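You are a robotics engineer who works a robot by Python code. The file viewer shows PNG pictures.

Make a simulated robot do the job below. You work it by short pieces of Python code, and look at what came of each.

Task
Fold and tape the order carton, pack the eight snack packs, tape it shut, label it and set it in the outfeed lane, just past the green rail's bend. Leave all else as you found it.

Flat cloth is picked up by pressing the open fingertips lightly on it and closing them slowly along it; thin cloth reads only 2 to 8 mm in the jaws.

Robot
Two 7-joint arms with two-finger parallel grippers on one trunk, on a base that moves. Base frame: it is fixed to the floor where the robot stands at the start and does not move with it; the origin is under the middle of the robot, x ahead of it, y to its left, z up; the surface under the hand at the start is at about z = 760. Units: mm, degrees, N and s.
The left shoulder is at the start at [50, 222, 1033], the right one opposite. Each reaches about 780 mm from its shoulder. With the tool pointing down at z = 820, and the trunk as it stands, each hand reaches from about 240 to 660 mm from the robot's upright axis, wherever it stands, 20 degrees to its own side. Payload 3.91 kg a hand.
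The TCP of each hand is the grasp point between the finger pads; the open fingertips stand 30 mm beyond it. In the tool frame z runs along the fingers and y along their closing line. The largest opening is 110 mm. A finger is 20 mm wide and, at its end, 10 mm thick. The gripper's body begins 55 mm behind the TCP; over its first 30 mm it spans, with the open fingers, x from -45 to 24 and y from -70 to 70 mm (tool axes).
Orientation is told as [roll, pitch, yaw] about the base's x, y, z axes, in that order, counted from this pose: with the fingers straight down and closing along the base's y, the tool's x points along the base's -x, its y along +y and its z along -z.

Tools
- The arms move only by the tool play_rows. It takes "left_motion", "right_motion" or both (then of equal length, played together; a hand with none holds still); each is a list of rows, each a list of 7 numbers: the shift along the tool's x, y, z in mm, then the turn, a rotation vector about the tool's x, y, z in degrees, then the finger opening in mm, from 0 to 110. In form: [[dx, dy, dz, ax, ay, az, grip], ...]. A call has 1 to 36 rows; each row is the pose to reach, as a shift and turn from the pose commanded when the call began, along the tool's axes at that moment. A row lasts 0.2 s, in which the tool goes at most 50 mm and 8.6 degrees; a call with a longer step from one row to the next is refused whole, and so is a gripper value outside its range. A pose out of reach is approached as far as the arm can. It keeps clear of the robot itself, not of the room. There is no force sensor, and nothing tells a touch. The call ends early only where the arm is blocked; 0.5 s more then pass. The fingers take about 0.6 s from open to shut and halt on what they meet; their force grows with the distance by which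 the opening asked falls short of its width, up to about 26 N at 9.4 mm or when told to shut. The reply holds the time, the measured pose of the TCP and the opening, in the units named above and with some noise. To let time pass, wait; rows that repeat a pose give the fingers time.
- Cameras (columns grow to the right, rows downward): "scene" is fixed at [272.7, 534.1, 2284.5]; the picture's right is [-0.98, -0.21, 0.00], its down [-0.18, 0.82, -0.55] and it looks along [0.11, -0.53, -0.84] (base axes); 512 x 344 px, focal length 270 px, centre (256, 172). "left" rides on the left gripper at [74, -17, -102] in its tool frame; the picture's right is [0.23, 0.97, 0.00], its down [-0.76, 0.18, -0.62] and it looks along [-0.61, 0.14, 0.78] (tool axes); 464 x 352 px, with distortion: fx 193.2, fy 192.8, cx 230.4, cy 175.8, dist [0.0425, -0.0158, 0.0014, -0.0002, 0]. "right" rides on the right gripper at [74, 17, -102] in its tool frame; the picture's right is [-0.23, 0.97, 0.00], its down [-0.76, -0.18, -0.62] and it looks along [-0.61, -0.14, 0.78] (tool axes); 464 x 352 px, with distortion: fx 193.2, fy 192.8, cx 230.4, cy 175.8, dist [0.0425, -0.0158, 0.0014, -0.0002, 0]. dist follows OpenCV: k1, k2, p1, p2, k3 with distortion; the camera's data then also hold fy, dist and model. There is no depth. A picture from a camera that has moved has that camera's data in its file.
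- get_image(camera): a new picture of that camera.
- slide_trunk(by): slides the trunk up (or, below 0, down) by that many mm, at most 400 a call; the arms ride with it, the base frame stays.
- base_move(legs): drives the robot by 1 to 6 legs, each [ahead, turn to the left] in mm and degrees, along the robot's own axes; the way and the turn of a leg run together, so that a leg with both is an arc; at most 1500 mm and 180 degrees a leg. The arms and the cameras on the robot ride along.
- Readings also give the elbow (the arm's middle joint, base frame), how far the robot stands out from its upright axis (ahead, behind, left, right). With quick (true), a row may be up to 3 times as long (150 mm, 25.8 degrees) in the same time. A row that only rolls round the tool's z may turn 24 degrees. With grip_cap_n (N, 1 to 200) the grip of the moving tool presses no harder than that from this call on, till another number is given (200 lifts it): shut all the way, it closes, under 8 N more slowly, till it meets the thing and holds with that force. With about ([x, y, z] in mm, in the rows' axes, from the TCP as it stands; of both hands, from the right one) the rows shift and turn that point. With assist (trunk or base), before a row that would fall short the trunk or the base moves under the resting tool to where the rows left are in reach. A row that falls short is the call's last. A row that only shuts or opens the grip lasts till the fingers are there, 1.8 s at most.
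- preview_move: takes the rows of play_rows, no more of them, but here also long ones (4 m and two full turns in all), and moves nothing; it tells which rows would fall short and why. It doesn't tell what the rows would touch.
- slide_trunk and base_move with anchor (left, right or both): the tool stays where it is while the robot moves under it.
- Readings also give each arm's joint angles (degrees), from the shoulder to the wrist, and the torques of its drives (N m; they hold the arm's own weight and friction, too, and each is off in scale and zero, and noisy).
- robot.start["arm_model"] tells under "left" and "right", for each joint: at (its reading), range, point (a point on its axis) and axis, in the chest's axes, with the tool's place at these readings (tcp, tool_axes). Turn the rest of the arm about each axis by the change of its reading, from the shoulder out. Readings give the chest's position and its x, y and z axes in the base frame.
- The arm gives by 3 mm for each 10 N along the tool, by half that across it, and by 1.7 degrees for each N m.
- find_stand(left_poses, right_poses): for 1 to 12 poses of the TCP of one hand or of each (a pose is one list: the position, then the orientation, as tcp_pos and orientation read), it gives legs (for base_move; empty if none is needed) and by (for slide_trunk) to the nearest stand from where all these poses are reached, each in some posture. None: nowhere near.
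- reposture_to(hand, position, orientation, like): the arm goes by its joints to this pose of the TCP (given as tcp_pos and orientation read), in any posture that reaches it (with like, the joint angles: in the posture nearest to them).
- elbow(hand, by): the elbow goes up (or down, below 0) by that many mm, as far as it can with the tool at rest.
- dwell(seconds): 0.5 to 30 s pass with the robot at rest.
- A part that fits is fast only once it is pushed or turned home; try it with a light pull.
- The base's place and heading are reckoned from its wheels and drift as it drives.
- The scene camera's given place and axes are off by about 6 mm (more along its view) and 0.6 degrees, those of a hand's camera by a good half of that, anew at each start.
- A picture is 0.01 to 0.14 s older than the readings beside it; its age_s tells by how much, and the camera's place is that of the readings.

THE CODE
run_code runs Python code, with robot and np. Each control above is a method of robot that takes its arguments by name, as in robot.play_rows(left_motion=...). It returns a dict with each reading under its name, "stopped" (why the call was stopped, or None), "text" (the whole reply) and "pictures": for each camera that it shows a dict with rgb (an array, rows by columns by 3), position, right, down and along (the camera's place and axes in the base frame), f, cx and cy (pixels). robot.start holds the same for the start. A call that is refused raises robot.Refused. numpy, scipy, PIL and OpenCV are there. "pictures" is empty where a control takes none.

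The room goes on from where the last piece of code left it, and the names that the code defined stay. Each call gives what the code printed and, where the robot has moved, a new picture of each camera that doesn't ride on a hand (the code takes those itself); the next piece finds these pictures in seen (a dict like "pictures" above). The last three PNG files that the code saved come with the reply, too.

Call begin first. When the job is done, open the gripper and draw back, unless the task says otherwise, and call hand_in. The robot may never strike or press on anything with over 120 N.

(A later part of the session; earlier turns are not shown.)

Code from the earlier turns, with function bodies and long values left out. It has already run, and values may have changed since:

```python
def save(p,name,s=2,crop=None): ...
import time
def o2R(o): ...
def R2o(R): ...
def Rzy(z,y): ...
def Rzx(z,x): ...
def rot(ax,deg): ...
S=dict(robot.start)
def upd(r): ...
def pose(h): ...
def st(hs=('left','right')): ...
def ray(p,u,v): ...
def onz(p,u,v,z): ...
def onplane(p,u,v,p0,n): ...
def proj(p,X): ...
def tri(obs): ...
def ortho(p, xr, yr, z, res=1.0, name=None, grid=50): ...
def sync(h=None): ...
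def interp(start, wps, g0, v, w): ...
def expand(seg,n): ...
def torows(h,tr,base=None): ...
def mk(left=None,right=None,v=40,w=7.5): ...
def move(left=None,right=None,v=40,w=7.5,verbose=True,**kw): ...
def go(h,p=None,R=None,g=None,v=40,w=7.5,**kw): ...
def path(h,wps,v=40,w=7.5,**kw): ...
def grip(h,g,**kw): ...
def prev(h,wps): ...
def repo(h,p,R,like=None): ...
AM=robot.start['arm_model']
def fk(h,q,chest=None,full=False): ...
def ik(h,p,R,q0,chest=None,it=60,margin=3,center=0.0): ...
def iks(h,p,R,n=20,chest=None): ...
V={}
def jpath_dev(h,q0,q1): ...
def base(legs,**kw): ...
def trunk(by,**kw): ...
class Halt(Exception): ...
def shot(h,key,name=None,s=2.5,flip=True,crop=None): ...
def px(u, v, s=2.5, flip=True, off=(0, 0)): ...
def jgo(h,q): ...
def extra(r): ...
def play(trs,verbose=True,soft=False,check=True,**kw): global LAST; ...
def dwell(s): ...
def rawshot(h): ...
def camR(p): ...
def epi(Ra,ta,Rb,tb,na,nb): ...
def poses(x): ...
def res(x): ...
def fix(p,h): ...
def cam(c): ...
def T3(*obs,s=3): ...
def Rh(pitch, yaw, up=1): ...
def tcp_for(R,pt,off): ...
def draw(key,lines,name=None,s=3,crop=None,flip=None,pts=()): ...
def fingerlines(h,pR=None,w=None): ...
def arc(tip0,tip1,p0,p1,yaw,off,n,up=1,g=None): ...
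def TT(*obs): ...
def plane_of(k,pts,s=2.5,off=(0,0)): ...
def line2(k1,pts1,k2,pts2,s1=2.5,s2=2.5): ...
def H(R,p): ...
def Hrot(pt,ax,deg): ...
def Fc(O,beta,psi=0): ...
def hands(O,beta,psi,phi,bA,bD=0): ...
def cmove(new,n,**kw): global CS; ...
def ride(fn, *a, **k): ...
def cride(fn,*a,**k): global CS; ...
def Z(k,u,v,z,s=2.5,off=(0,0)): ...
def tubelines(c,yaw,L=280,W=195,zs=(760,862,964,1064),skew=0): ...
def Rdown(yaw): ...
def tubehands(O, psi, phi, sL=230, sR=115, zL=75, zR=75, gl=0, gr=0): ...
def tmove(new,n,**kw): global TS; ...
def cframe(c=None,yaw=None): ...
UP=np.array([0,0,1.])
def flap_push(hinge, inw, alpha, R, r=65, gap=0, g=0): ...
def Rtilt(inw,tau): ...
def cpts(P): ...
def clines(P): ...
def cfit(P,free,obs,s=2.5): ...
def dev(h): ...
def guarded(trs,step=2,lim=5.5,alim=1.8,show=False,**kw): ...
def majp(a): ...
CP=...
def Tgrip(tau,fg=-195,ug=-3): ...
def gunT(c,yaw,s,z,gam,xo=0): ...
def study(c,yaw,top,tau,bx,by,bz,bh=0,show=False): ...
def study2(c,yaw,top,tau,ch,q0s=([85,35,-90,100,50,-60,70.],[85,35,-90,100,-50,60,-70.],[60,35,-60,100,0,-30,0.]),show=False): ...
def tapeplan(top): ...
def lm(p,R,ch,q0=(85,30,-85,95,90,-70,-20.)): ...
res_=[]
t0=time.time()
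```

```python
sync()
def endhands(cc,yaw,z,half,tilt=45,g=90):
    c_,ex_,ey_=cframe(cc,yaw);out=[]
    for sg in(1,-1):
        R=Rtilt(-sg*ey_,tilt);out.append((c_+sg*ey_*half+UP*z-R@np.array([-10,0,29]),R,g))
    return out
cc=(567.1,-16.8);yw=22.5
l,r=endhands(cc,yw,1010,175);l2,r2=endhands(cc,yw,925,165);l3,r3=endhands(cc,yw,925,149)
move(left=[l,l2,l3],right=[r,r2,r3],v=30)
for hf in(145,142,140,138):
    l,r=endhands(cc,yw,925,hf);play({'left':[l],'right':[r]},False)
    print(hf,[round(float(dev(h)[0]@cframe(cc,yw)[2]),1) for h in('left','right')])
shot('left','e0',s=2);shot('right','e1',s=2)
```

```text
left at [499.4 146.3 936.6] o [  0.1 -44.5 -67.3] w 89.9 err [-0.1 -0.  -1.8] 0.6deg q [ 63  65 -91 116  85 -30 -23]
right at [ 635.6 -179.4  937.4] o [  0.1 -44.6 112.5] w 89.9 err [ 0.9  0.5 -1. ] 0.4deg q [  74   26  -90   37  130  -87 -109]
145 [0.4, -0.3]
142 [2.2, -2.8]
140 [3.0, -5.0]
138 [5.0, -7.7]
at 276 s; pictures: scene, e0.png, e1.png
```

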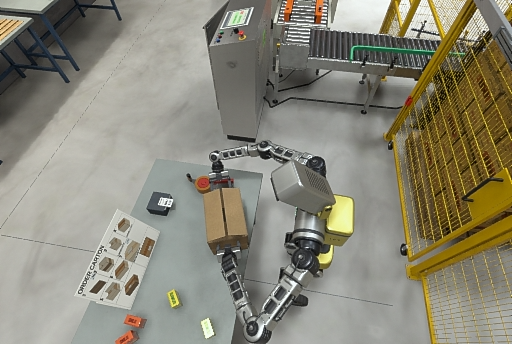

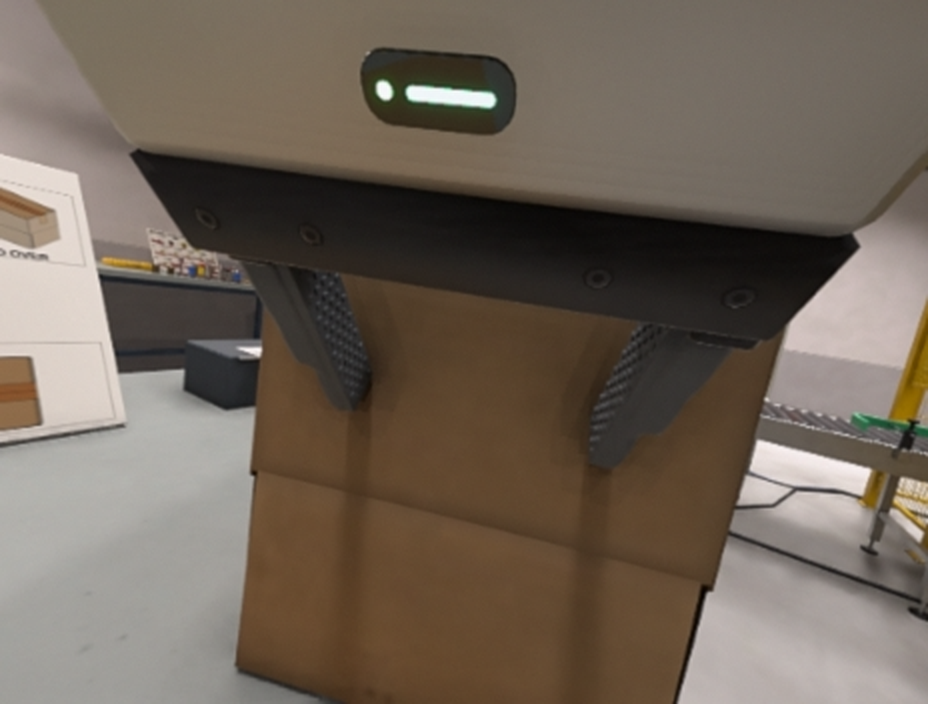

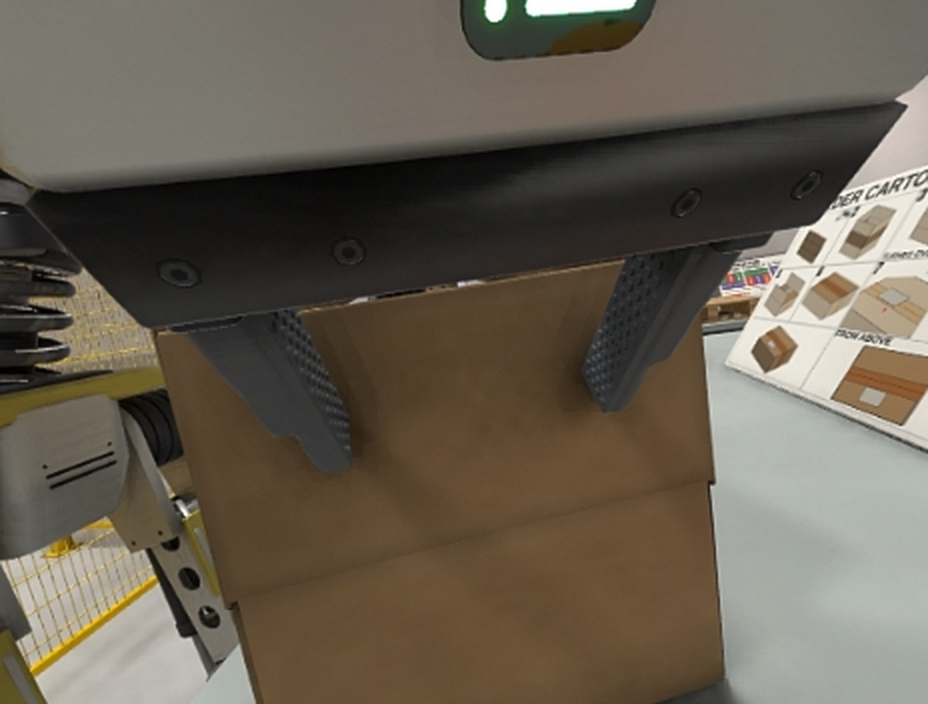

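```python
def endpath(states,**kw):
    L=[];Rr=[]
    for s_ in states:
        l,r=endhands(*s_);L.append(l);Rr.append(r)
    return move(left=L,right=Rr,**kw)
endpath([(cc,yw,925,140.5),(cc,yw,935,140.5),((580,-13),19,935,140.5),((592,-10),15,935,140.5),((592,-10),15,925,140.5)],v=8,w=3)
endpath([((592,-10),15,925,160)],v=8)
endpath([((592,-10),15,1050,200)],v=30)
go('left',[480,260,1120],o2R([0,-20,-60]),110)
go('right',[640,-300,1000],o2R([0,-5,10]),110)
shot('right','g4',s=2.5)
go('right',[620,-360,930],o2R([0,-25,35]),110)
shot('right','g5',s=2.5)
```

```text
left at [549.3 156.4 940.6] o [  0.  -44.6 -75. ] w 89.8 err [0.8 4.  2.2] 0.4deg q [ 62  58 -84 101 106 -40 -50]
right at [ 637.  -175.6  940. ] o [  0.  -44.8 105. ] w 89.9 err [ 1.5 -3.2  1.6] 0.2deg q [  73   31  -89   46  131  -79 -101]
left at [545.1 171.7 936.5] o [  0.1 -44.8 -74.8] w 89.9 err [ 1.6  0.5 -1.9] 0.3deg q [ 61  60 -83 101 108 -41 -53]
right at [ 639.3 -190.5  936.8] o [ -0.2 -44.9 105. ] w 89.9 err [-1.2  0.7 -1.6] 0.2deg q [  73   31  -88   42  131  -81 -104]
left at [ 534.7  210.8 1062.7] o [  0.  -44.7 -74.8] w 89.9 err [ 1.6  1.  -0.7] 0.4deg q [ 74  71 -77 109 115 -56 -47]
right at [ 650.2 -230.5 1063.4] o [ -0.2 -44.9 105. ] w 89.9 err [-0.7 -0.7 -0. ] 0.2deg q [ 86  36 -88  44 133 -92 -97]
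left at [ 481.1  259.9 1120. ] o [  0.3 -19.4 -59.8] w 110.0 err [ 1.1 -0.1  0. ] 0.7deg q [ 88  75 -74 121 102 -84 -13]
right at [ 639.5 -300.5  998.4] o [-0.4 -4.9  9.9] w 109.9 err [-0.5 -0.5 -1.6] 0.4deg q [ 100   44 -116   76  100  -69   19]
right at [ 620.  -359.9  929.2] o [ -0.3 -25.3  35.2] w 109.9 err [ 0.   0.1 -0.8] 0.4deg q [  87   62 -111   83  101  -42  -21]
at 287 s; pictures: scene, g4.png, g5.png
```

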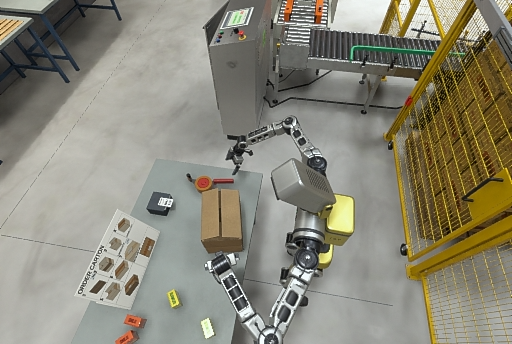

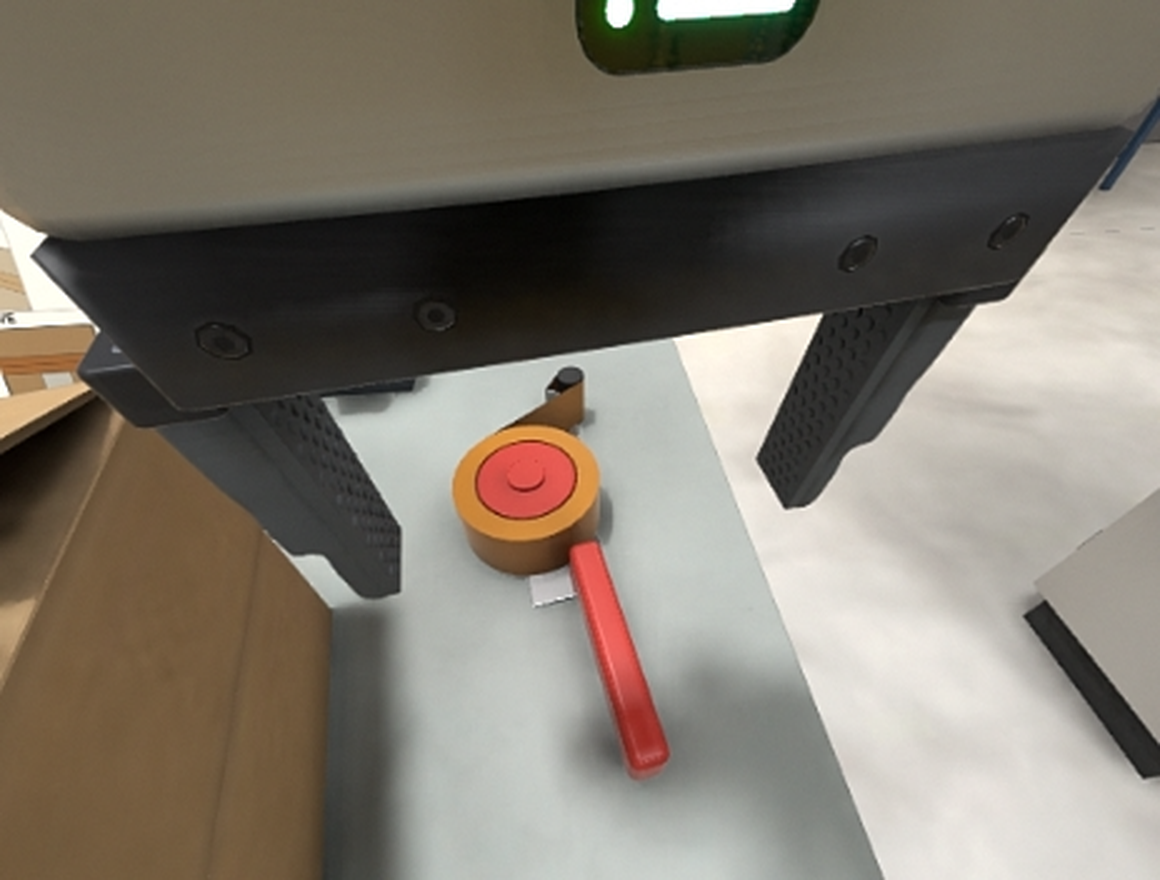

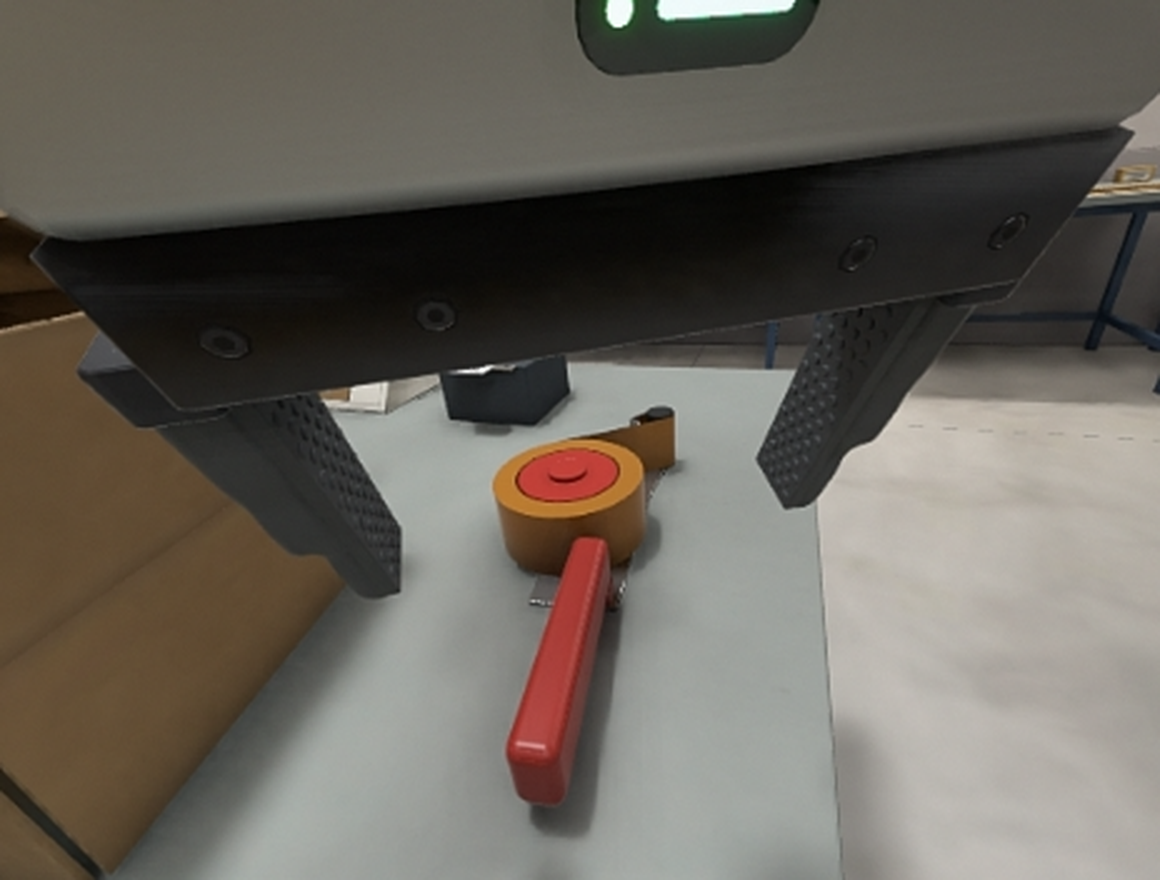

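```python
T25=lambda *o:T3(*o,s=2.5)
print('knob');KN=T25(('g4',526,474),('g5',567,467))
print('roller');RO=T25(('g4',570,375),('g5',660,411))
print('handle rear top');H1=T25(('g4',650,760),('g5',532,750))
print('handle rear bottom');H1b=T25(('g4',646,777),('g5',541,803))
print('handle front top');H0=T25(('g4',585,545),('g5',590,541))
print('plate corner');T25(('g4',535,607),('g5',531,603))
im=np.hstack([ortho(V['g4'],(590,930),(-360,-190),812,0.4,grid=20),ortho(V['g5'],(590,930),(-360,-190),812,0.4,grid=20),ortho(V['g4'],(590,930),(-360,-190),825,0.4,grid=20)]);save(im,'o.png',1)
```

```text
knob
[ 787.8 -258.7  817.9] [0.2, 0.2]
roller
[ 904.2 -294.9  814.7] [0.1, 0.1]
handle rear top
[ 612.2 -323.7  802.2] [0.7, 0.7]
handle rear bottom
[ 610.4 -323.8  771. ] [0.8, 0.8]
handle front top
[ 734.5 -297.9  802.2] [0.7, 0.7]
plate corner
[ 713.4 -261.1  760.1] [0.1, 0.1]
at 287 s; pictures: o.png
```

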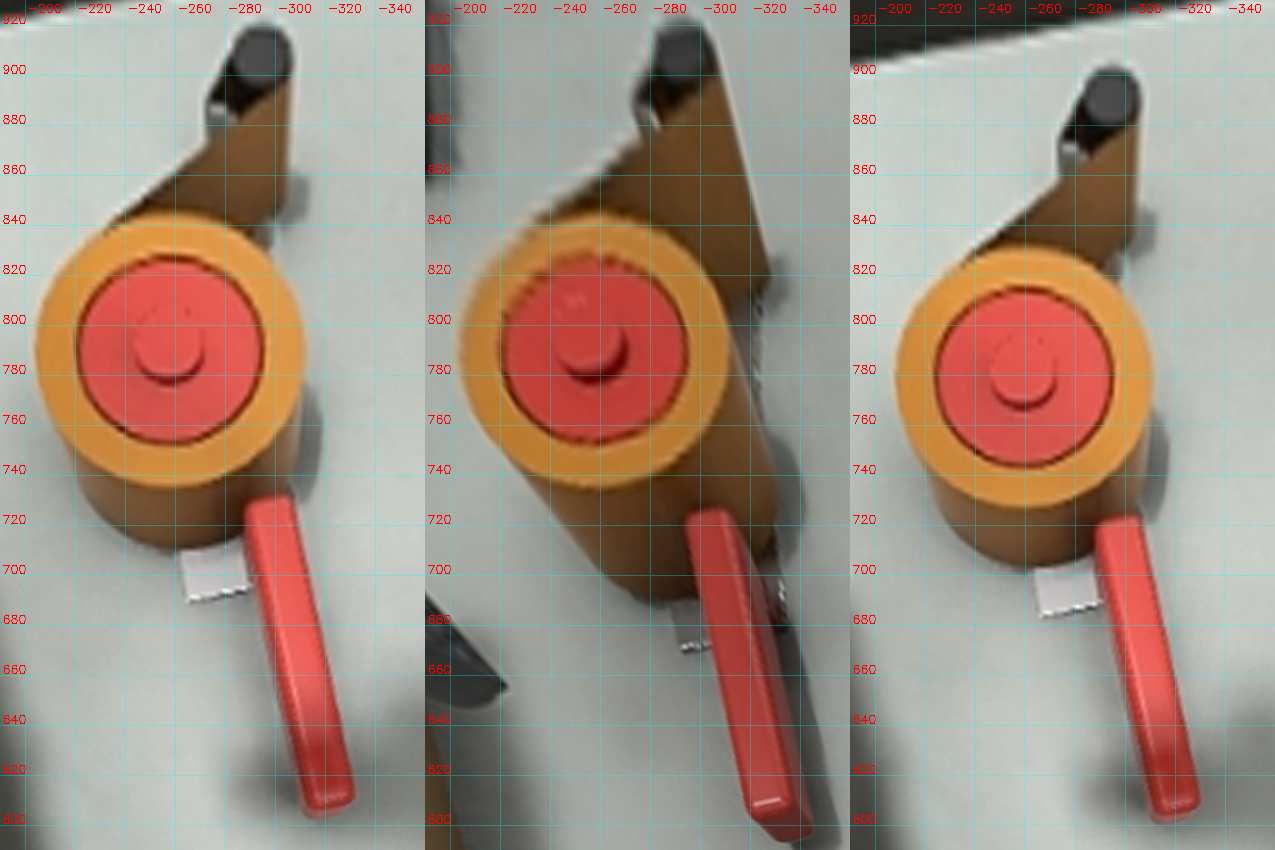

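```python
GUN0=H(rot([0,0,1],11.9),[905,-294.5,788])
def Tgrip(tau=20,fg=-207,ug=8):
    t=np.radians(tau);z=np.array([np.sin(t),0,-np.cos(t)]);return H(Rzx(z,[-1,0,0]),np.array([fg,31.9,ug]))
TG=Tgrip();T=GUN0@TG;p,R=T[:3,3],T[:3,:3];print(p,R2o(R))
path('right',[(p-R[:,2]*90,R,55),(p-R[:,2]*40,R,55)],v=30)
shot('right','g6',s=2)
go('right',p,R,55,v=12)
play({'right':[(p,R,g) for g in(40,28,18,0,0,0)]})
shot('right','g7',s=2)
go('right',p+[0,0,50],v=10)
shot('right','g8',s=2)
```

```text
[ 695.9 -306.   796. ] [ -0.  -20.   11.9]
right at [ 682.7 -309.9  832.6] o [  0.  -19.9  11.9] w 54.5 err [ 0.2 -1.1 -1. ] 0.1deg q [  77   37 -115   58   94  -37   12]
right at [ 696.5 -305.9  795.5] o [  0.1 -20.   11.9] w 54.5 err [ 0.6  0.1 -0.5] 0.1deg q [  69   30 -110   43  100  -36    1]
right at [ 695.9 -306.   794.4] o [  0.1 -20.   11.9] w 22.1 err [ 0.  -0.  -1.6] 0.1deg q [  69   30 -110   43  100  -36    1]
right at [ 696.2 -306.2  844.3] o [ -0.2 -20.1  12. ] w 22.1 err [ 0.3 -0.2 -1.7] 0.2deg q [  77   35 -114   55   96  -39    9]
at 294 s; pictures: scene, g6.png, g7.png, g8.png
```

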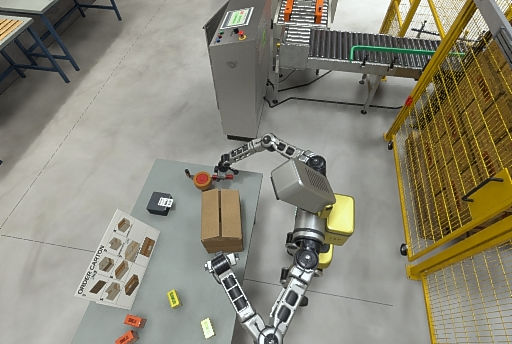

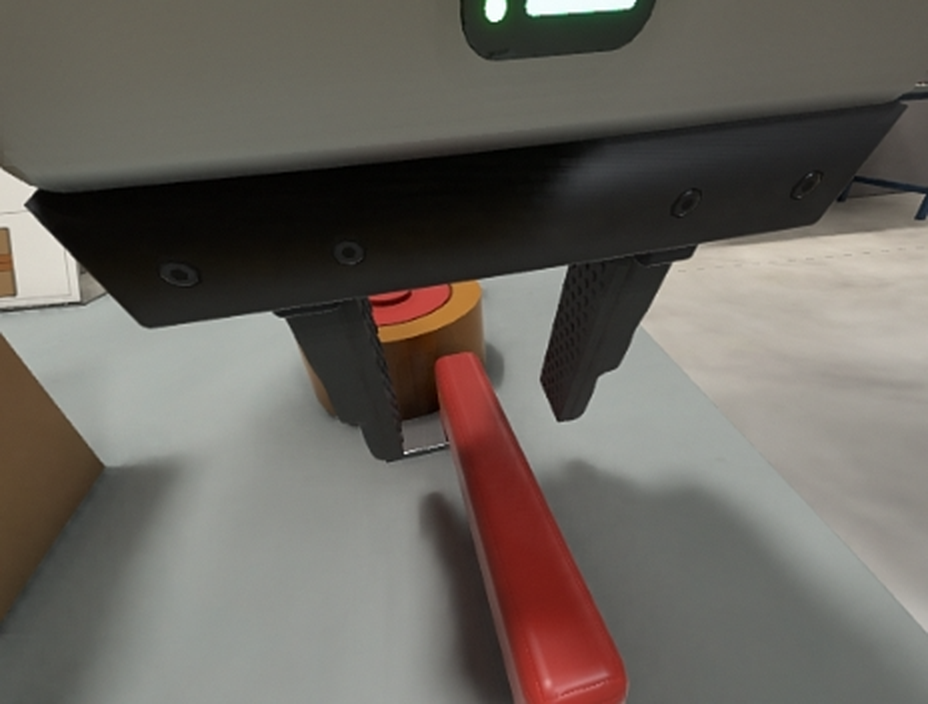

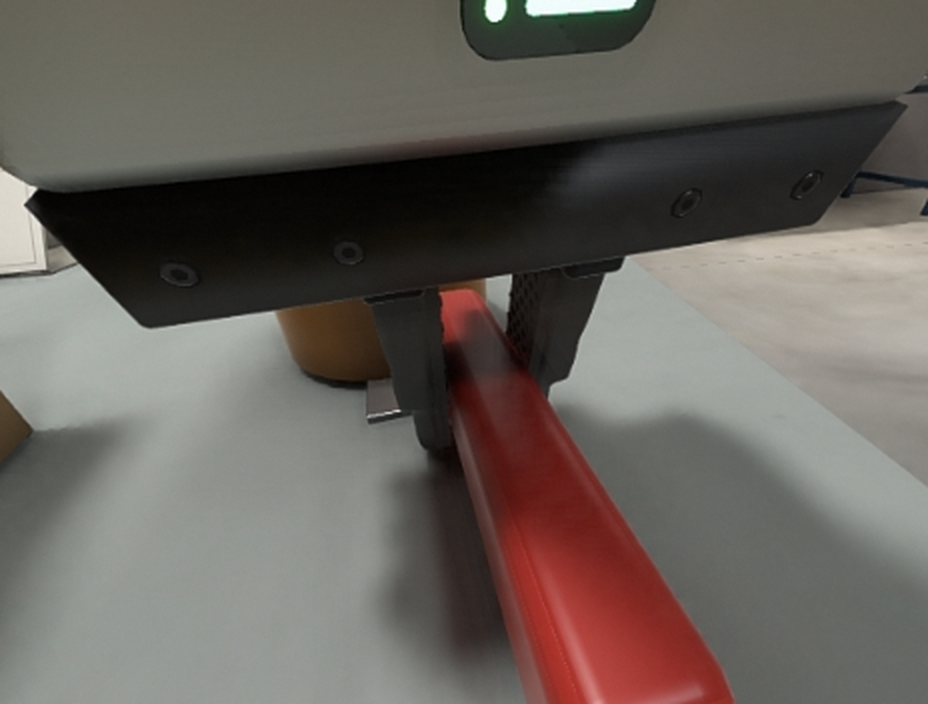

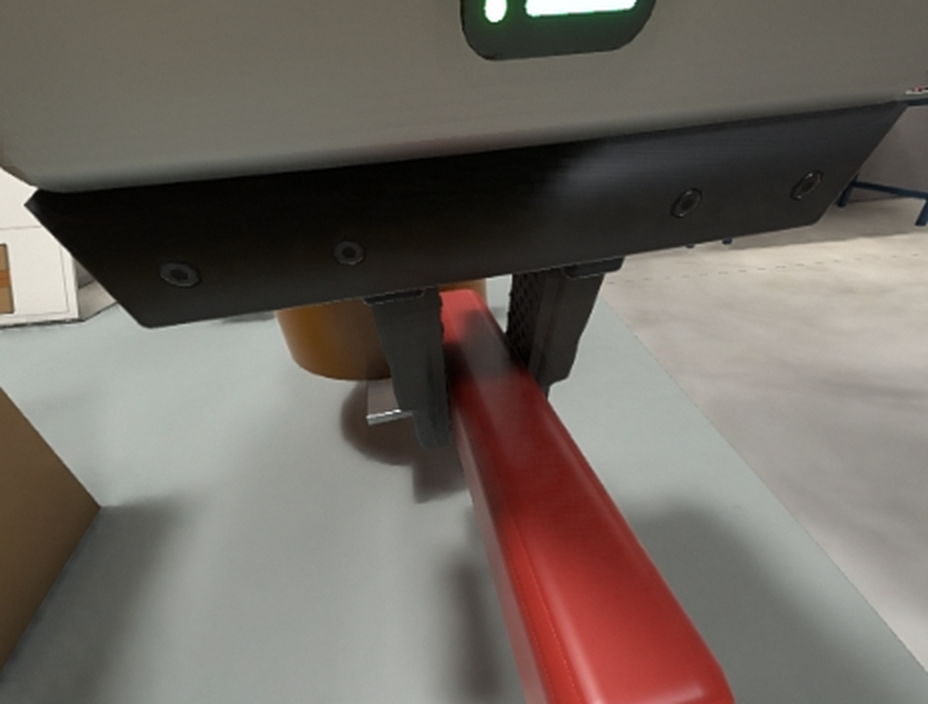

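```python
def gunnow(): return H(*pose('right')[::-1])@np.linalg.inv(TG)
def gw(T): T=T@TG;return (T[:3,3],T[:3,:3],0)
path('right',[(p+[-20,0,150],None,0),([580,-360,1120],None,0)],v=30)
base([[-40,0],[0,15]])
st()
CC=np.array([592,-10.]);CY=15
Ra=rot([0,0,1],105)@TG[:3,:3]
Tb=gunT(CC,CY,-170,1120,-90);Tc=gunT(CC,CY,-230,1000,-45);Td=gunT(CC,CY,-220,950,-20)
print(gw(Tb)[0],gw(Tc)[0],gw(Td)[0])
prev('right',[([620,-330,1140],rot([0,0,1],65)@TG[:3,:3],0),([640,-340,1150],Ra,0),gw(Tb),gw(Tc),gw(Td)])
```

```text
right at [ 579.2 -360.9 1118.9] o [ -0.2 -20.1  12. ] w 22.1 err [-0.8 -0.9 -1.1] 0.2deg q [ 119   70 -114  101   94  -73   18]
base [57.7, 1.2, 14.8] None [56.6, 0.3, 1233.5]
left [363.0, 351.6, 1119.7] [0.1, -19.4, -44.8] w 110.0 q [88.0, 75.2, -74.2, 121.0, 101.1, -83.2, -13.0]
right [617.3, -222.6, 1119.4] [-0.2, -20.2, 27.0] w 22.1 q [118.9, 69.9, -113.6, 100.9, 93.8, -72.8, 17.9]
[ 681.8 -376.2 1088.1] [ 687.5 -397.4 1123.8] [ 667.3 -321.9 1133.6]
right hand would fall short: row 3, 4, 5 (row 3: joint 3, 5 at its end (1 is at the shoulder); short by 17.0 mm and 18.0 degrees; another posture of the arm reaches the last pose; with assist the robot looks for a place from which the rows are in reach)
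at 298 s; pictures: scene
```

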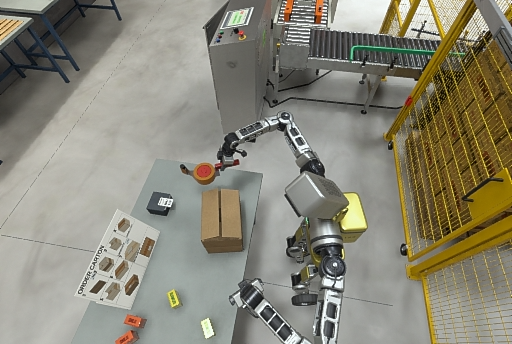

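```python
trunk(-100,anchor='both');st()
def sim(h,wps,q,ch=None,center=0.5,show=True):
    rg=np.array(AM[h]['range']);q=np.array(q,float)
    for p,R,_ in wps:
        q,ep,er=ik(h,p,R,q,ch,center=center,it=30);pts=fk(h,q,ch,True)[2]
        m=min((q-rg[:,0]).min(),(rg[:,1]-q).min()) if ep<3 and er<1.5 else -ep-er
        if show: print(np.round(p),q.round(),'elb',pts[3].round(),round(m))
    return q
plan=[gw(gunT(CC,CY,s,z,g)) for s,z,g in tapeplan(968)]
for o in iks('right',plan[0][0],plan[0][1],25): print(round(o[0]),o[1].round(),o[2].round())
q=sim('right',plan[::-1],[85,10,-90,100,0,-60,-100])
print();q=sim('right',plan[::-1],[85,10,-90,100,-150,60,60])
```

```text
trunk [57.4, 0.1, 1135.2] None [-375.0, 107.0]
left [362.8, 351.6, 1120.1] [0.2, -19.5, -44.8] w 110.0 q [99.5, 69.1, -67.6, 113.1, 110.3, -97.8, -9.9]
right [617.3, -222.7, 1119.9] [-0.2, -20.2, 27.0] w 22.1 q [128.1, 65.3, -108.9, 93.5, 100.9, -85.7, 15.2]
31 [  15.   53.   20.  113. -121.   62.   23.] [ 284. -421.  973.]
31 [ -17.   82.   28.  113. -113.   34.   42.] [ 245. -486. 1097.]
31 [ 122.   94. -115.  113. -114.   29.   47.] [ 241. -490. 1126.]
31 [  29.   98.  -29.  113.   63.  -20. -123.] [ 238. -488. 1173.]
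31 [ 118.   94. -111.  113.   66.  -28. -133.] [ 241. -490. 1128.]
30 [  3. 117. -18. 113. -11.  -7. -34.] [ 244. -457. 1267.]
29 [  -2.   75.   19.  113.   66.  -41. -143.] [ 252. -477. 1062.]
24 [ -42.   85.   50.  113.   66.  -30. -135.] [ 242. -489. 1119.]
13 [  17.   49.   21.  113.   58.  -66. -159.] [ 292. -406.  960.]
10 [ -56.   86.   63.  113. -113.   29.   46.] [ 241. -490. 1125.]
7 [  2. 119. -18. 113. 157.   7. 159.] [ 245. -453. 1274.]
7 [  62.   -7.   58.  113.    8. -108.  143.] [ 416. -116. 1004.]
7 [103. -16.  97. 113. -31. -99. 100.] [ 421.  -68. 1198.]
7 [100. -16.  94. 113. 152. 101. -77.] [ 424.  -66. 1182.]
4 [153.  15. 143. 113. -63. -54.  58.] [ 326. -249. 1380.]
[ 531.  185. 1177.] [ 103.    3.  -82.   98.   33. -102. -103.] elb [ 442. -123. 1204.] 13
[ 532.  182. 1125.] [ 104.    2.  -93.   99.   33. -101. -102.] elb [ 440. -118. 1206.] 14
[ 509.  268. 1077.] [  86.  -20.  -89.   73.    9. -108. -138.] elb [ 395.  -16. 1116.] -5
[ 511.  263. 1130.] [  96.  -20.  -88.   73.   19. -108. -137.] elb [ 395.  -17. 1164.] 3
[ 520.  229. 1158.] [ 102.  -11.  -88.   83.   28. -107. -128.] elb [ 415.  -55. 1197.] 8
[ 556.   95. 1184.] [ 104.   19.  -82.  111.   34. -103. -114.] elb [ 452. -206. 1206.] 12
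[ 593.  -43. 1186.] [  98.   52.  -73.  125.   41.  -83. -109.] elb [ 410. -365. 1168.] 19
[ 643. -230. 1171.] [  86.   86.  -66.  117.   63.  -46. -127.] elb [ 274. -478. 1141.] 27
[ 650. -256. 1152.] [  81.   91.  -65.  114.   69.  -37. -130.] elb [ 255. -485. 1141.] 30
[ 650. -256. 1102.] [  73.   92.  -68.  116.   58.  -28. -122.] elb [ 246. -488. 1141.] 28
[ 656. -278. 1102.] [  69.   94.  -65.  113.   66.  -25. -130.] elb [ 239. -490. 1144.] 31

[ 531.  185. 1177.] [ 108.    3.  -87.   98. -142.   98.   81.] elb [ 436. -127. 1229.] 17
[ 532.  182. 1125.] [ 112.    1. -101.   99. -138.   96.   85.] elb [ 427. -116. 1244.] 19
[ 509.  268. 1077.] [  92.  -20.  -95.   74. -161.  106.   48.] elb [ 395.  -16. 1145.] -5
[ 511.  263. 1130.] [ 105.  -20.  -97.   73. -147.  104.   51.] elb [ 387.  -18. 1203.] 3
[ 520.  229. 1158.] [ 115.  -12. -100.   83. -136.  100.   62.] elb [ 395.  -56. 1253.] 11
[ 556.   95. 1184.] [ 119.   19.  -97.  111. -134.   93.   77.] elb [ 428. -213. 1271.] 22
[ 593.  -43. 1186.] [ 112.   53.  -90.  125. -136.   77.   78.] elb [ 395. -374. 1209.] 19
[ 643. -230. 1171.] [ 102.   87.  -82.  117. -117.   45.   53.] elb [ 273. -479. 1145.] 27
[ 650. -256. 1152.] [  94.   91.  -79.  114. -111.   37.   50.] elb [ 255. -485. 1140.] 30
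[ 650. -256. 1102.] [  85.   92.  -79.  116. -122.   29.   58.] elb [ 247. -488. 1138.] 28
[ 656. -278. 1102.] [  81.   94.  -76.  113. -114.   26.   49.] elb [ 240. -490. 1140.] 31
at 301 s; pictures: scene
```

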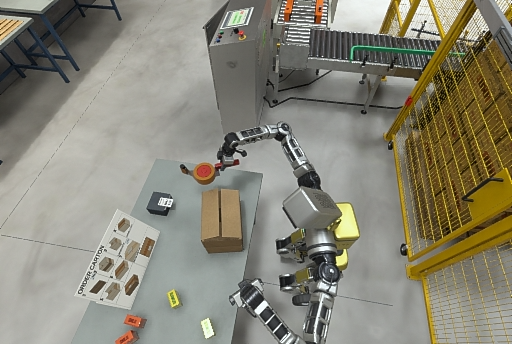

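```python
for bh in(20,24,28):
    ch=(np.array([57,0,1135.]),rot([0,0,1],bh));print(bh,study2(CC,CY,968,20,ch,q0s=([85,10,-90,100,0,-60,-100.],))[0])
base([[0,8]])
GP=np.array([[0,0,0,1],[-105,59,0,1],[-295,32,0,1]]).T
q0=np.array(S['right_joint angles']);Td=gunT(CC,CY,-260,1010,-20);q1=ik('right',*gw(Td)[:2],[86,80,-66,113,66,-35,-125],center=0.5)[0];print(q1)
JP=[]
for t in np.linspace(0,1,11):
    q=q0+(q1-q0)*t;p,R=fk('right',q);JP.append((p,R,0));G=(H(R,p)@np.linalg.inv(TG)@GP)[:3].T;print(p.round(),'roller',G[0].round(),'roll',G[1].round(),'tail',G[2].round())
```

```text
20 5.542823194234245
24 6.546385586450086
28 4.596184939470248
base [57.7, 0.1, 22.7] None [57.3, 0.3, 1135.1]
[  89.3  104.8  -66.7   96.4  103.   -41.8 -168.7]
[ 642. -145. 1118.] roller [ 831.  -53. 1110.] roll [ 711.  -64. 1110.] tail [ 570. -195. 1110.]
[ 651. -150. 1114.] roller [ 807.  -11. 1127.] roll [ 696.  -54. 1114.] tail [ 595. -217. 1098.]
[ 659. -159. 1113.] roller [ 775.   13. 1145.] roll [ 679.  -55. 1118.] tail [ 624. -237. 1091.]
[ 667. -173. 1115.] roller [ 736.   20. 1158.] roll [ 664.  -67. 1118.] tail [ 654. -256. 1090.]
[ 674. -191. 1118.] roller [ 698.   13. 1161.] roll [ 651.  -87. 1114.] tail [ 682. -276. 1098.]
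[ 681. -213. 1124.] roller [ 663.   -6. 1150.] roll [ 644. -116. 1105.] tail [ 705. -297. 1114.]
[ 685. -239. 1133.] roller [ 637.  -35. 1127.] roll [ 642. -150. 1094.] tail [ 722. -319. 1139.]
[ 688. -267. 1143.] roller [ 624.  -74. 1095.] roll [ 647. -191. 1082.] tail [ 729. -341. 1170.]
[ 688. -298. 1157.] roller [ 624. -124. 1059.] roll [ 657. -238. 1075.] tail [ 726. -361. 1205.]
[ 684. -329. 1174.] roller [ 637. -186. 1028.] roll [ 670. -292. 1076.] tail [ 714. -377. 1242.]
[ 678. -361. 1194.] roller [ 659. -261. 1010.] roll [ 683. -349. 1089.] tail [ 693. -388. 1276.]
at 303 s; pictures: scene
```

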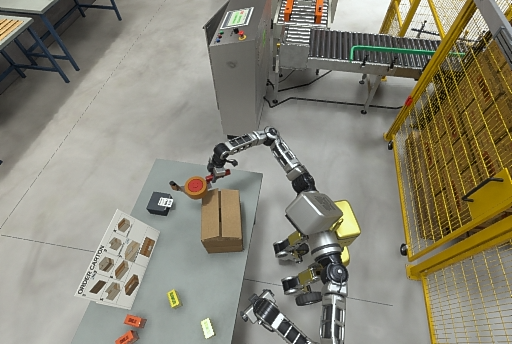

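```python
plan=[gw(gunT(CC,CY,s,z,g)) for s,z,g in tapeplan(968)]
q=sim('right',plan[::-1],[85,10,-90,100,0,-60,-100])
Td=gunT(CC,CY,-200,1040,-10);q1=ik('right',*gw(Td)[:2],[86,80,-66,113,66,-35,-125],center=0.5)[0];print(q1)
JP=[(*fk('right',q0+(q1-q0)*t),0) for t in np.linspace(0,1,7)[1:]]
print([(H(R,p)@np.linalg.inv(TG)@GP)[:3,0].round() for p,R,_ in JP])
prev('right',JP+[gw(gunT(CC,CY,-200,930,-15))]+plan)
```

```text
[ 531.  185. 1177.] [ 102.   12.  -82.  105.   33. -108. -102.] elb [ 471. -112. 1201.] 7
[ 532.  182. 1125.] [ 104.   11.  -93.  106.   34. -107. -100.] elb [ 469. -107. 1204.] 8
[ 509.  268. 1077.] [ 104.  -14. -108.   80.   38. -107. -119.] elb [ 409.    6. 1200.] 8
[ 511.  263. 1130.] [ 111.  -12. -104.   81.   43. -106. -121.] elb [ 407.   -7. 1236.] 9
[ 520.  229. 1158.] [ 116.   -3. -102.   91.   46. -105. -114.] elb [ 422.  -47. 1261.] 10
[ 556.   95. 1184.] [ 119.   28.  -97.  118.   46.  -99. -102.] elb [ 458. -207. 1264.] 16
[ 593.  -43. 1186.] [ 113.   64.  -88.  132.   45.  -82. -104.] elb [ 414. -372. 1194.] 12
[ 643. -230. 1171.] [ 103.  100.  -80.  122.   66.  -47. -130.] elb [ 273. -472. 1131.] 22
[ 650. -256. 1152.] [  94.  105.  -77.  119.   72.  -37. -134.] elb [ 251. -477. 1135.] 25
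[ 650. -256. 1102.] [  84.  107.  -80.  120.   61.  -26. -124.] elb [ 240. -479. 1146.] 24
[ 656. -278. 1102.] [  75.  109.  -73.  117.   70.  -21. -132.] elb [ 233. -479. 1161.] 27
[  91.8   97.1  -57.3  110.4   78.8  -55.7 -147.5]
[array([ 784.,   12., 1144.]), array([ 717.,   37., 1161.]), array([ 655.,   26., 1148.]), array([ 616.,  -20., 1107.]), array([ 614.,  -97., 1060.]), array([ 644., -203., 1040.])]
right hand would fall short: row 14, 15, 16, 17 (row 14: the arm would meet the robot's body; short by 3.0 mm and 8.0 degrees; another posture of the arm reaches the last pose; with assist the robot looks for a place from which the rows are in reach)
at 303 s; pictures: scene
```

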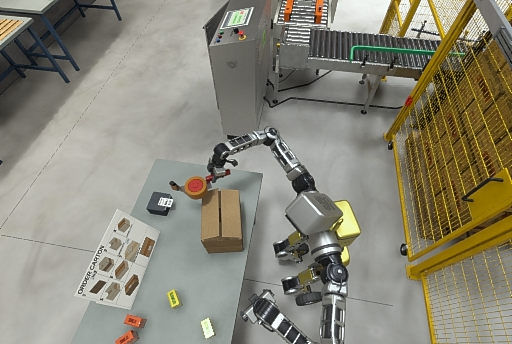

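```python
path('right',JP+[gw(gunT(CC,CY,-230,980,-10))],v=30,w=6)
c,ex,ey=cframe()
prev('left',[([400,200,1050],o2R([0,-50,-55]),110)])
go('left',[430,130,1090],o2R([0,-45,-55]),110)
shot('left','h0',s=3)
```

```text
right at [ 659.9 -300.4 1179.1] o [-27.3  67.6 169.5] w 22.1 err [-1.3 -1.1  0.8] 0.1deg q [ 120  104  -92  111   77  -49 -154]
every row is in reach
left at [ 431.2  130.5 1087.8] o [ -0.1 -45.1 -54.8] w 110.0 err [ 1.2  0.5 -2.2] 0.2deg q [ 90  35 -72 115  95 -61   4]
at 313 s; pictures: scene, h0.png
```

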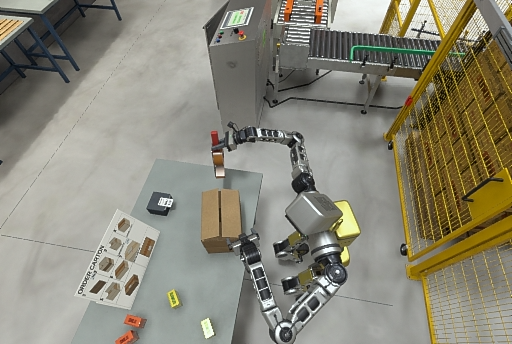

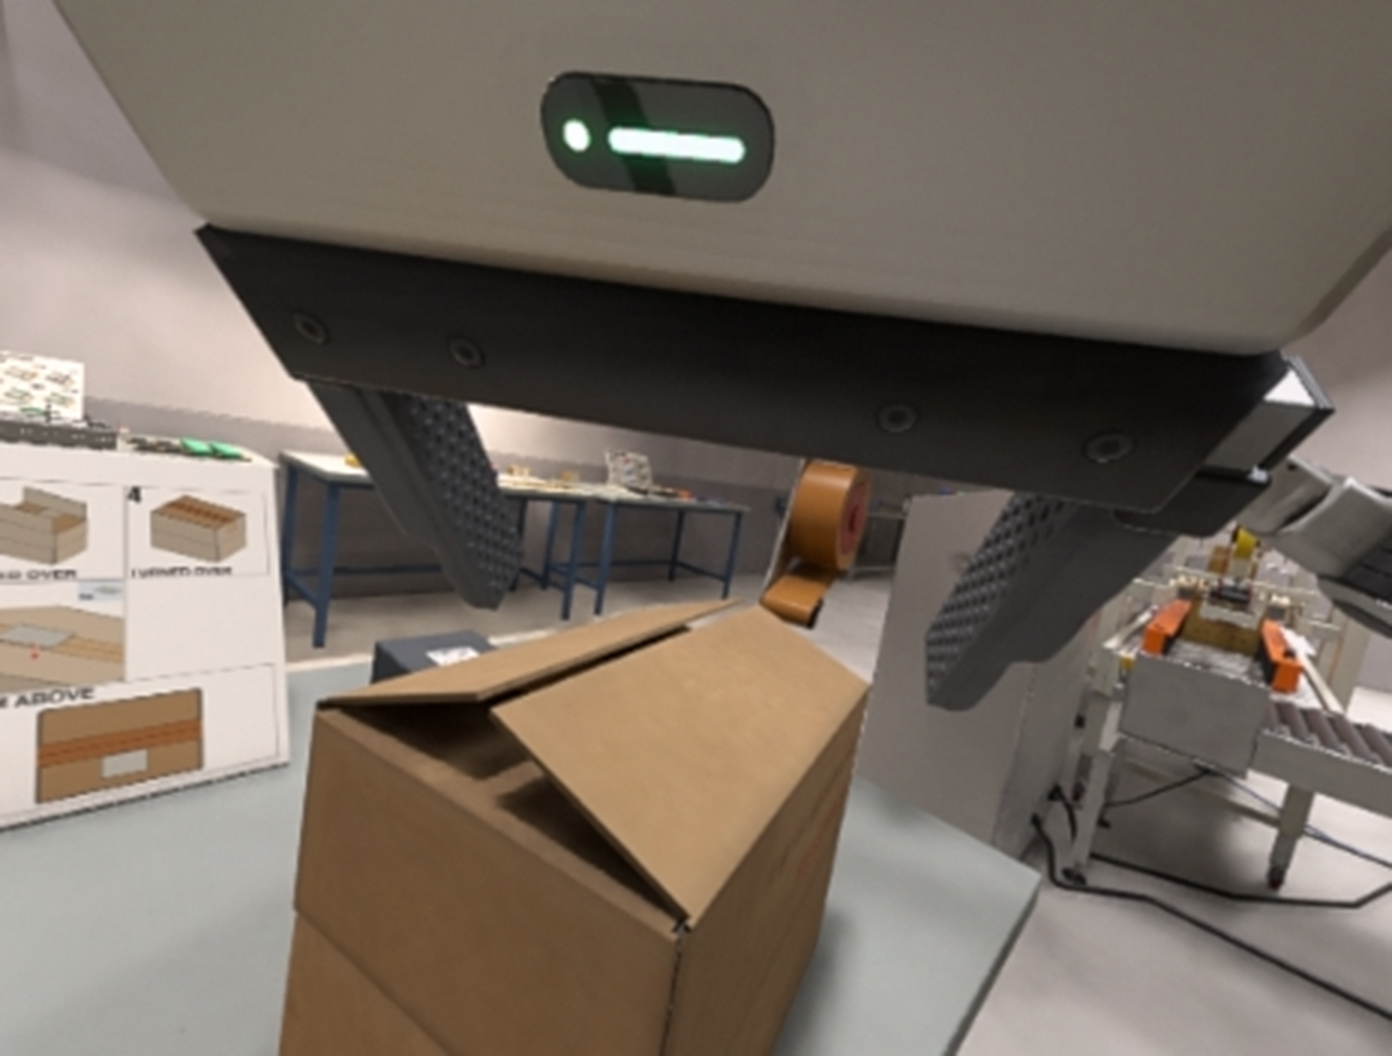

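```python
def gunlines(G=None):
    G=gunnow() if G is None else G;L=[]
    def W(p): return (G@np.r_[p,1])[:3]
    for u in(-25,25):
        L.append([W([12*np.cos(t),12*np.sin(t),u]) for t in np.linspace(0,6.283,13)])
        L.append([W([-105+54.5*np.cos(t),59.4+54.5*np.sin(t),u]) for t in np.linspace(0,6.283,25)])
    L.append(([W([-12.2,24.5,-25]),W([-12.2,24.5,25])],(255,0,0)))
    return L
go('right',*gw(gunT(CC,CY,-200,1060,-5))[:2])
go('left',[600,-40,1110],o2R([0,-52,-70]),110)
shot('left','h1',s=3);draw('h1',gunlines(),'h1.png',4,(120,110,360,330))
go('left',[560,-130,1085],o2R([0,-52,-35]),110)
shot('left','h2',s=3);draw('h2',gunlines(),'h2.png',4,(120,110,360,330))
```

```text
right at [ 648.4 -254.  1264.5] o [ -14.7   69.4 -178.9] w 22.1 err [-0.5 -0.6  1.1] 0.2deg q [ 123   91  -81  110   74  -66 -149]
left at [ 601.6  -39.4 1109.5] o [ -0.2 -51.8 -69.5] w 110.0 err [ 1.6  0.6 -0.5] 0.4deg q [ 91 -15 -66  46 103 -64 -36]
left at [ 561.5 -129.  1082.8] o [  0.2 -52.1 -35. ] w 110.0 err [ 1.5  1.  -2.2] 0.2deg q [102 -20 -89  70  67 -49  45]
at 317 s; pictures: scene, h1.png, h2.png
```

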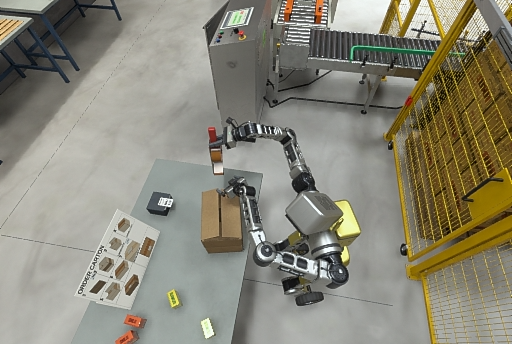

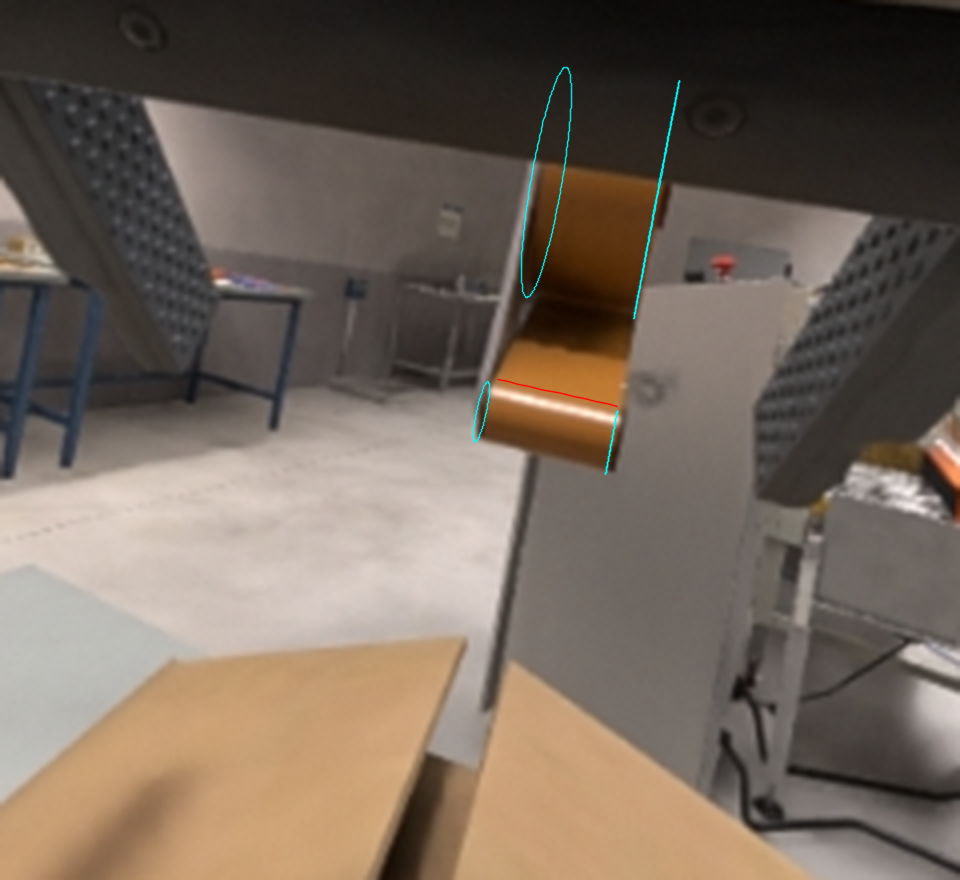

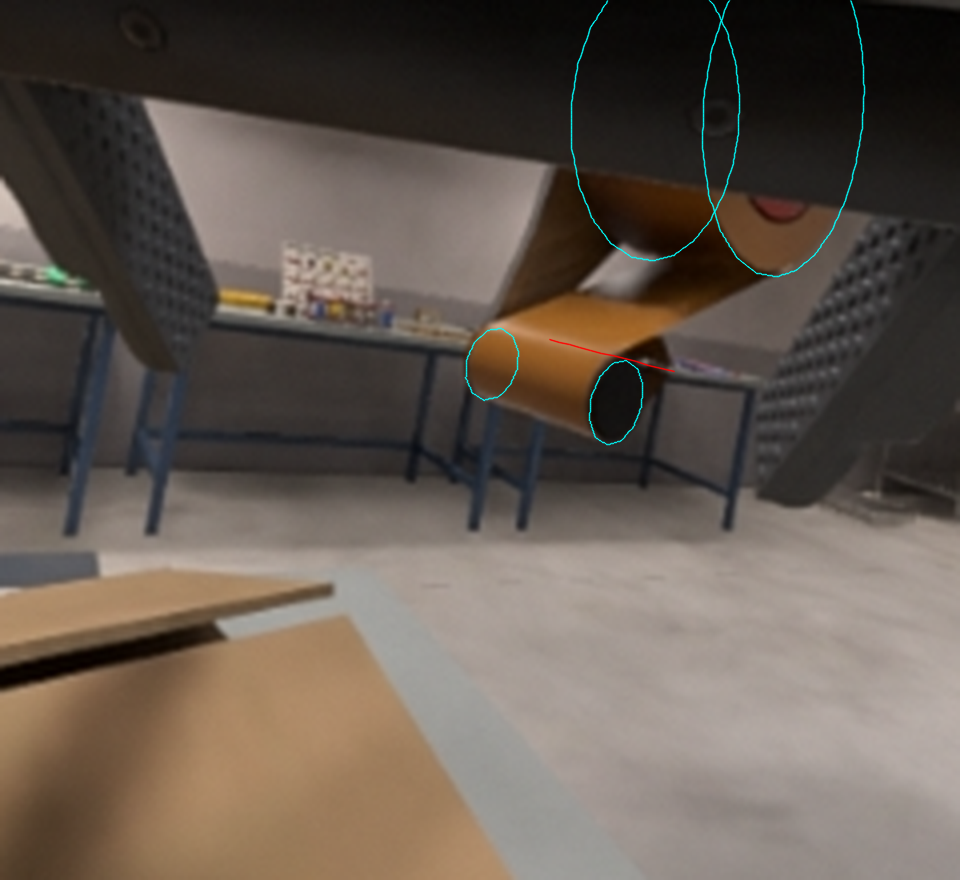

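```python
def cv_(u,v,s,off): return ((u+.5)/s-.5+off[0]+.5)*3-.5,((v+.5)/s-.5+off[1]+.5)*3-.5
CP.update(cx=592,cy=-10,yaw=15,skew=0,L=286,F=100)
CP=cfit(CP,['cx','cy','yaw','skew','af','an','L','zc'],[('h0','mh_fl',316,704),('h0','h_nl',683,934),('h0','maj_fl',476,697),('h0','maj_nl',493,711),('h0','maj_fr',738,601),('h0','maj_nr',762,609),('h0','mh_nr',867,685),('h0','low_fl',295,912),('h1','maj_fr',*cv_(466,638,4,(120,110))),('h1','maj_nr',*cv_(511,662,4,(120,110))),('h1','mh_fr',*cv_(175,660,4,(120,110)))],s=3)
path('left',[([430,130,1090],o2R([0,-45,-55]),110),([300,420,1000],o2R([0,-35,-30]),110)])
prev('right',[gw(gunT(CC,CY,s,z,g)) for s,z,g in [(0,1060,0),(70,1040,20),(141,1020,40),(170,1000,48),(170,920,50),(170,920,20)]])
```

```text
{'cx': 583.8, 'cy': -13.5, 'yaw': 17.6, 'skew': -1.3, 'af': 68.7, 'an': 70.0, 'L': 284.4, 'zc': 963.9} res [2.1 0.5 1.4 0.7 2.3 1.5 0.9 1.1 0.9 1.2 2.3]
left at [298.8 421.  998.1] o [  0.1 -35.  -29.9] w 110.0 err [-1.2  1.  -1.9] 0.2deg q [ 86  90 -82 123 105 -60 -23]
every row is in reach
at 321 s; pictures: scene
```

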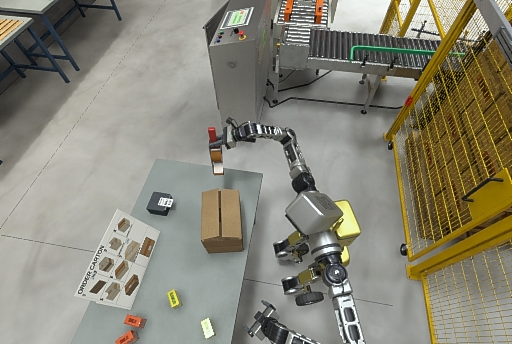

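```python
CC=np.array([584,-13.5]);CY=17.3;c,ex,ey=cframe()
def holdpose(s,xo,z,pitch,head,camup,g=60):
    d=rot([0,0,1],CY+head)@np.array([np.cos(np.radians(pitch)),0,-np.sin(np.radians(pitch))])
    R=Rzx(d,[0,0,1 if camup else -1]);return (c+ey*s+ex*xo+UP*z-R@np.array([-10 if camup else 10,0,30]),R,g)
for a in [(20,-65,968,20,-20,1),(20,-65,968,30,-20,0),(20,-65,968,35,-45,0),(0,-65,968,15,0,1),(-20,-65,968,32,-10,0)]:
    p,R,_=holdpose(*a);print(a,p.round())
    for o in iks('left',p,R,14)[:4]: print('   ',round(o[0]),o[1].round(),o[2].round())
path('right',[gw(gunT(CC,CY,s,z,g)) for s,z,g in [(0,1060,0),(70,1045,20),(141,1030,40),(185,1000,48),(185,925,50)]])
st()
```

```text
(20, -65, 968, 20, -20, 1) [491. -13. 988.]
    16 [  55.   -7.  -83.  106.  -10.  -87. -111.] [260. 267. 969.]
    9 [ 102.  -14. -114.  106.   23.  -81.  -63.] [ 310.  250. 1189.]
    6 [  22.  -17.  -63.  106.  -30.  -75. -143.] [163. 174. 882.]
    6 [ 101.  -13. -113.  106. -158.   82.  116.] [ 311.  254. 1183.]
(20, -65, 968, 30, -20, 0) [495. -13. 992.]
    16 [ 76.  -7. -90. 104.  17. -88.  84.] [ 302.  282. 1067.]
    7 [  85.   -8.  -96.  104. -157.   85.  -88.] [ 308.  282. 1108.]
    3 [ 29. -20. -61. 104. -20. -87.  35.] [194. 171. 903.]
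(20, -65, 968, 35, -45, 0) [499.  -5. 993.]
    28 [ 79.   5. -87. 107.  34. -62.  61.] [ 284.  345. 1081.]
    21 [  91.    5.  -97.  107. -143.   55. -108.] [ 290.  345. 1139.]
    5 [ 28. -18. -46. 107.   7. -84.   5.] [192. 182. 899.]
(0, -65, 968, 15, 0, 1) [497. -41. 985.]
(-20, -65, 968, 32, -10, 0) [508. -54. 992.]
right at [ 479.8  293.7 1083.3] o [ 74.   37.8 -98.2] w 22.1 err [-0.5  1.1  0.8] 0.6deg q [ 112  -22 -113   77   49 -102 -114]
left [299.7, 421.2, 998.2] [0.1, -35.0, -30.1] w 110.0 q [86.4, 90.1, -82.1, 123.2, 105.0, -60.9, -22.6]
right [479.8, 293.7, 1083.3] [74.0, 37.8, -98.2] w 22.1 q [112.2, -21.6, -112.8, 76.8, 48.9, -101.8, -113.8]
at 325 s; pictures: scene
```

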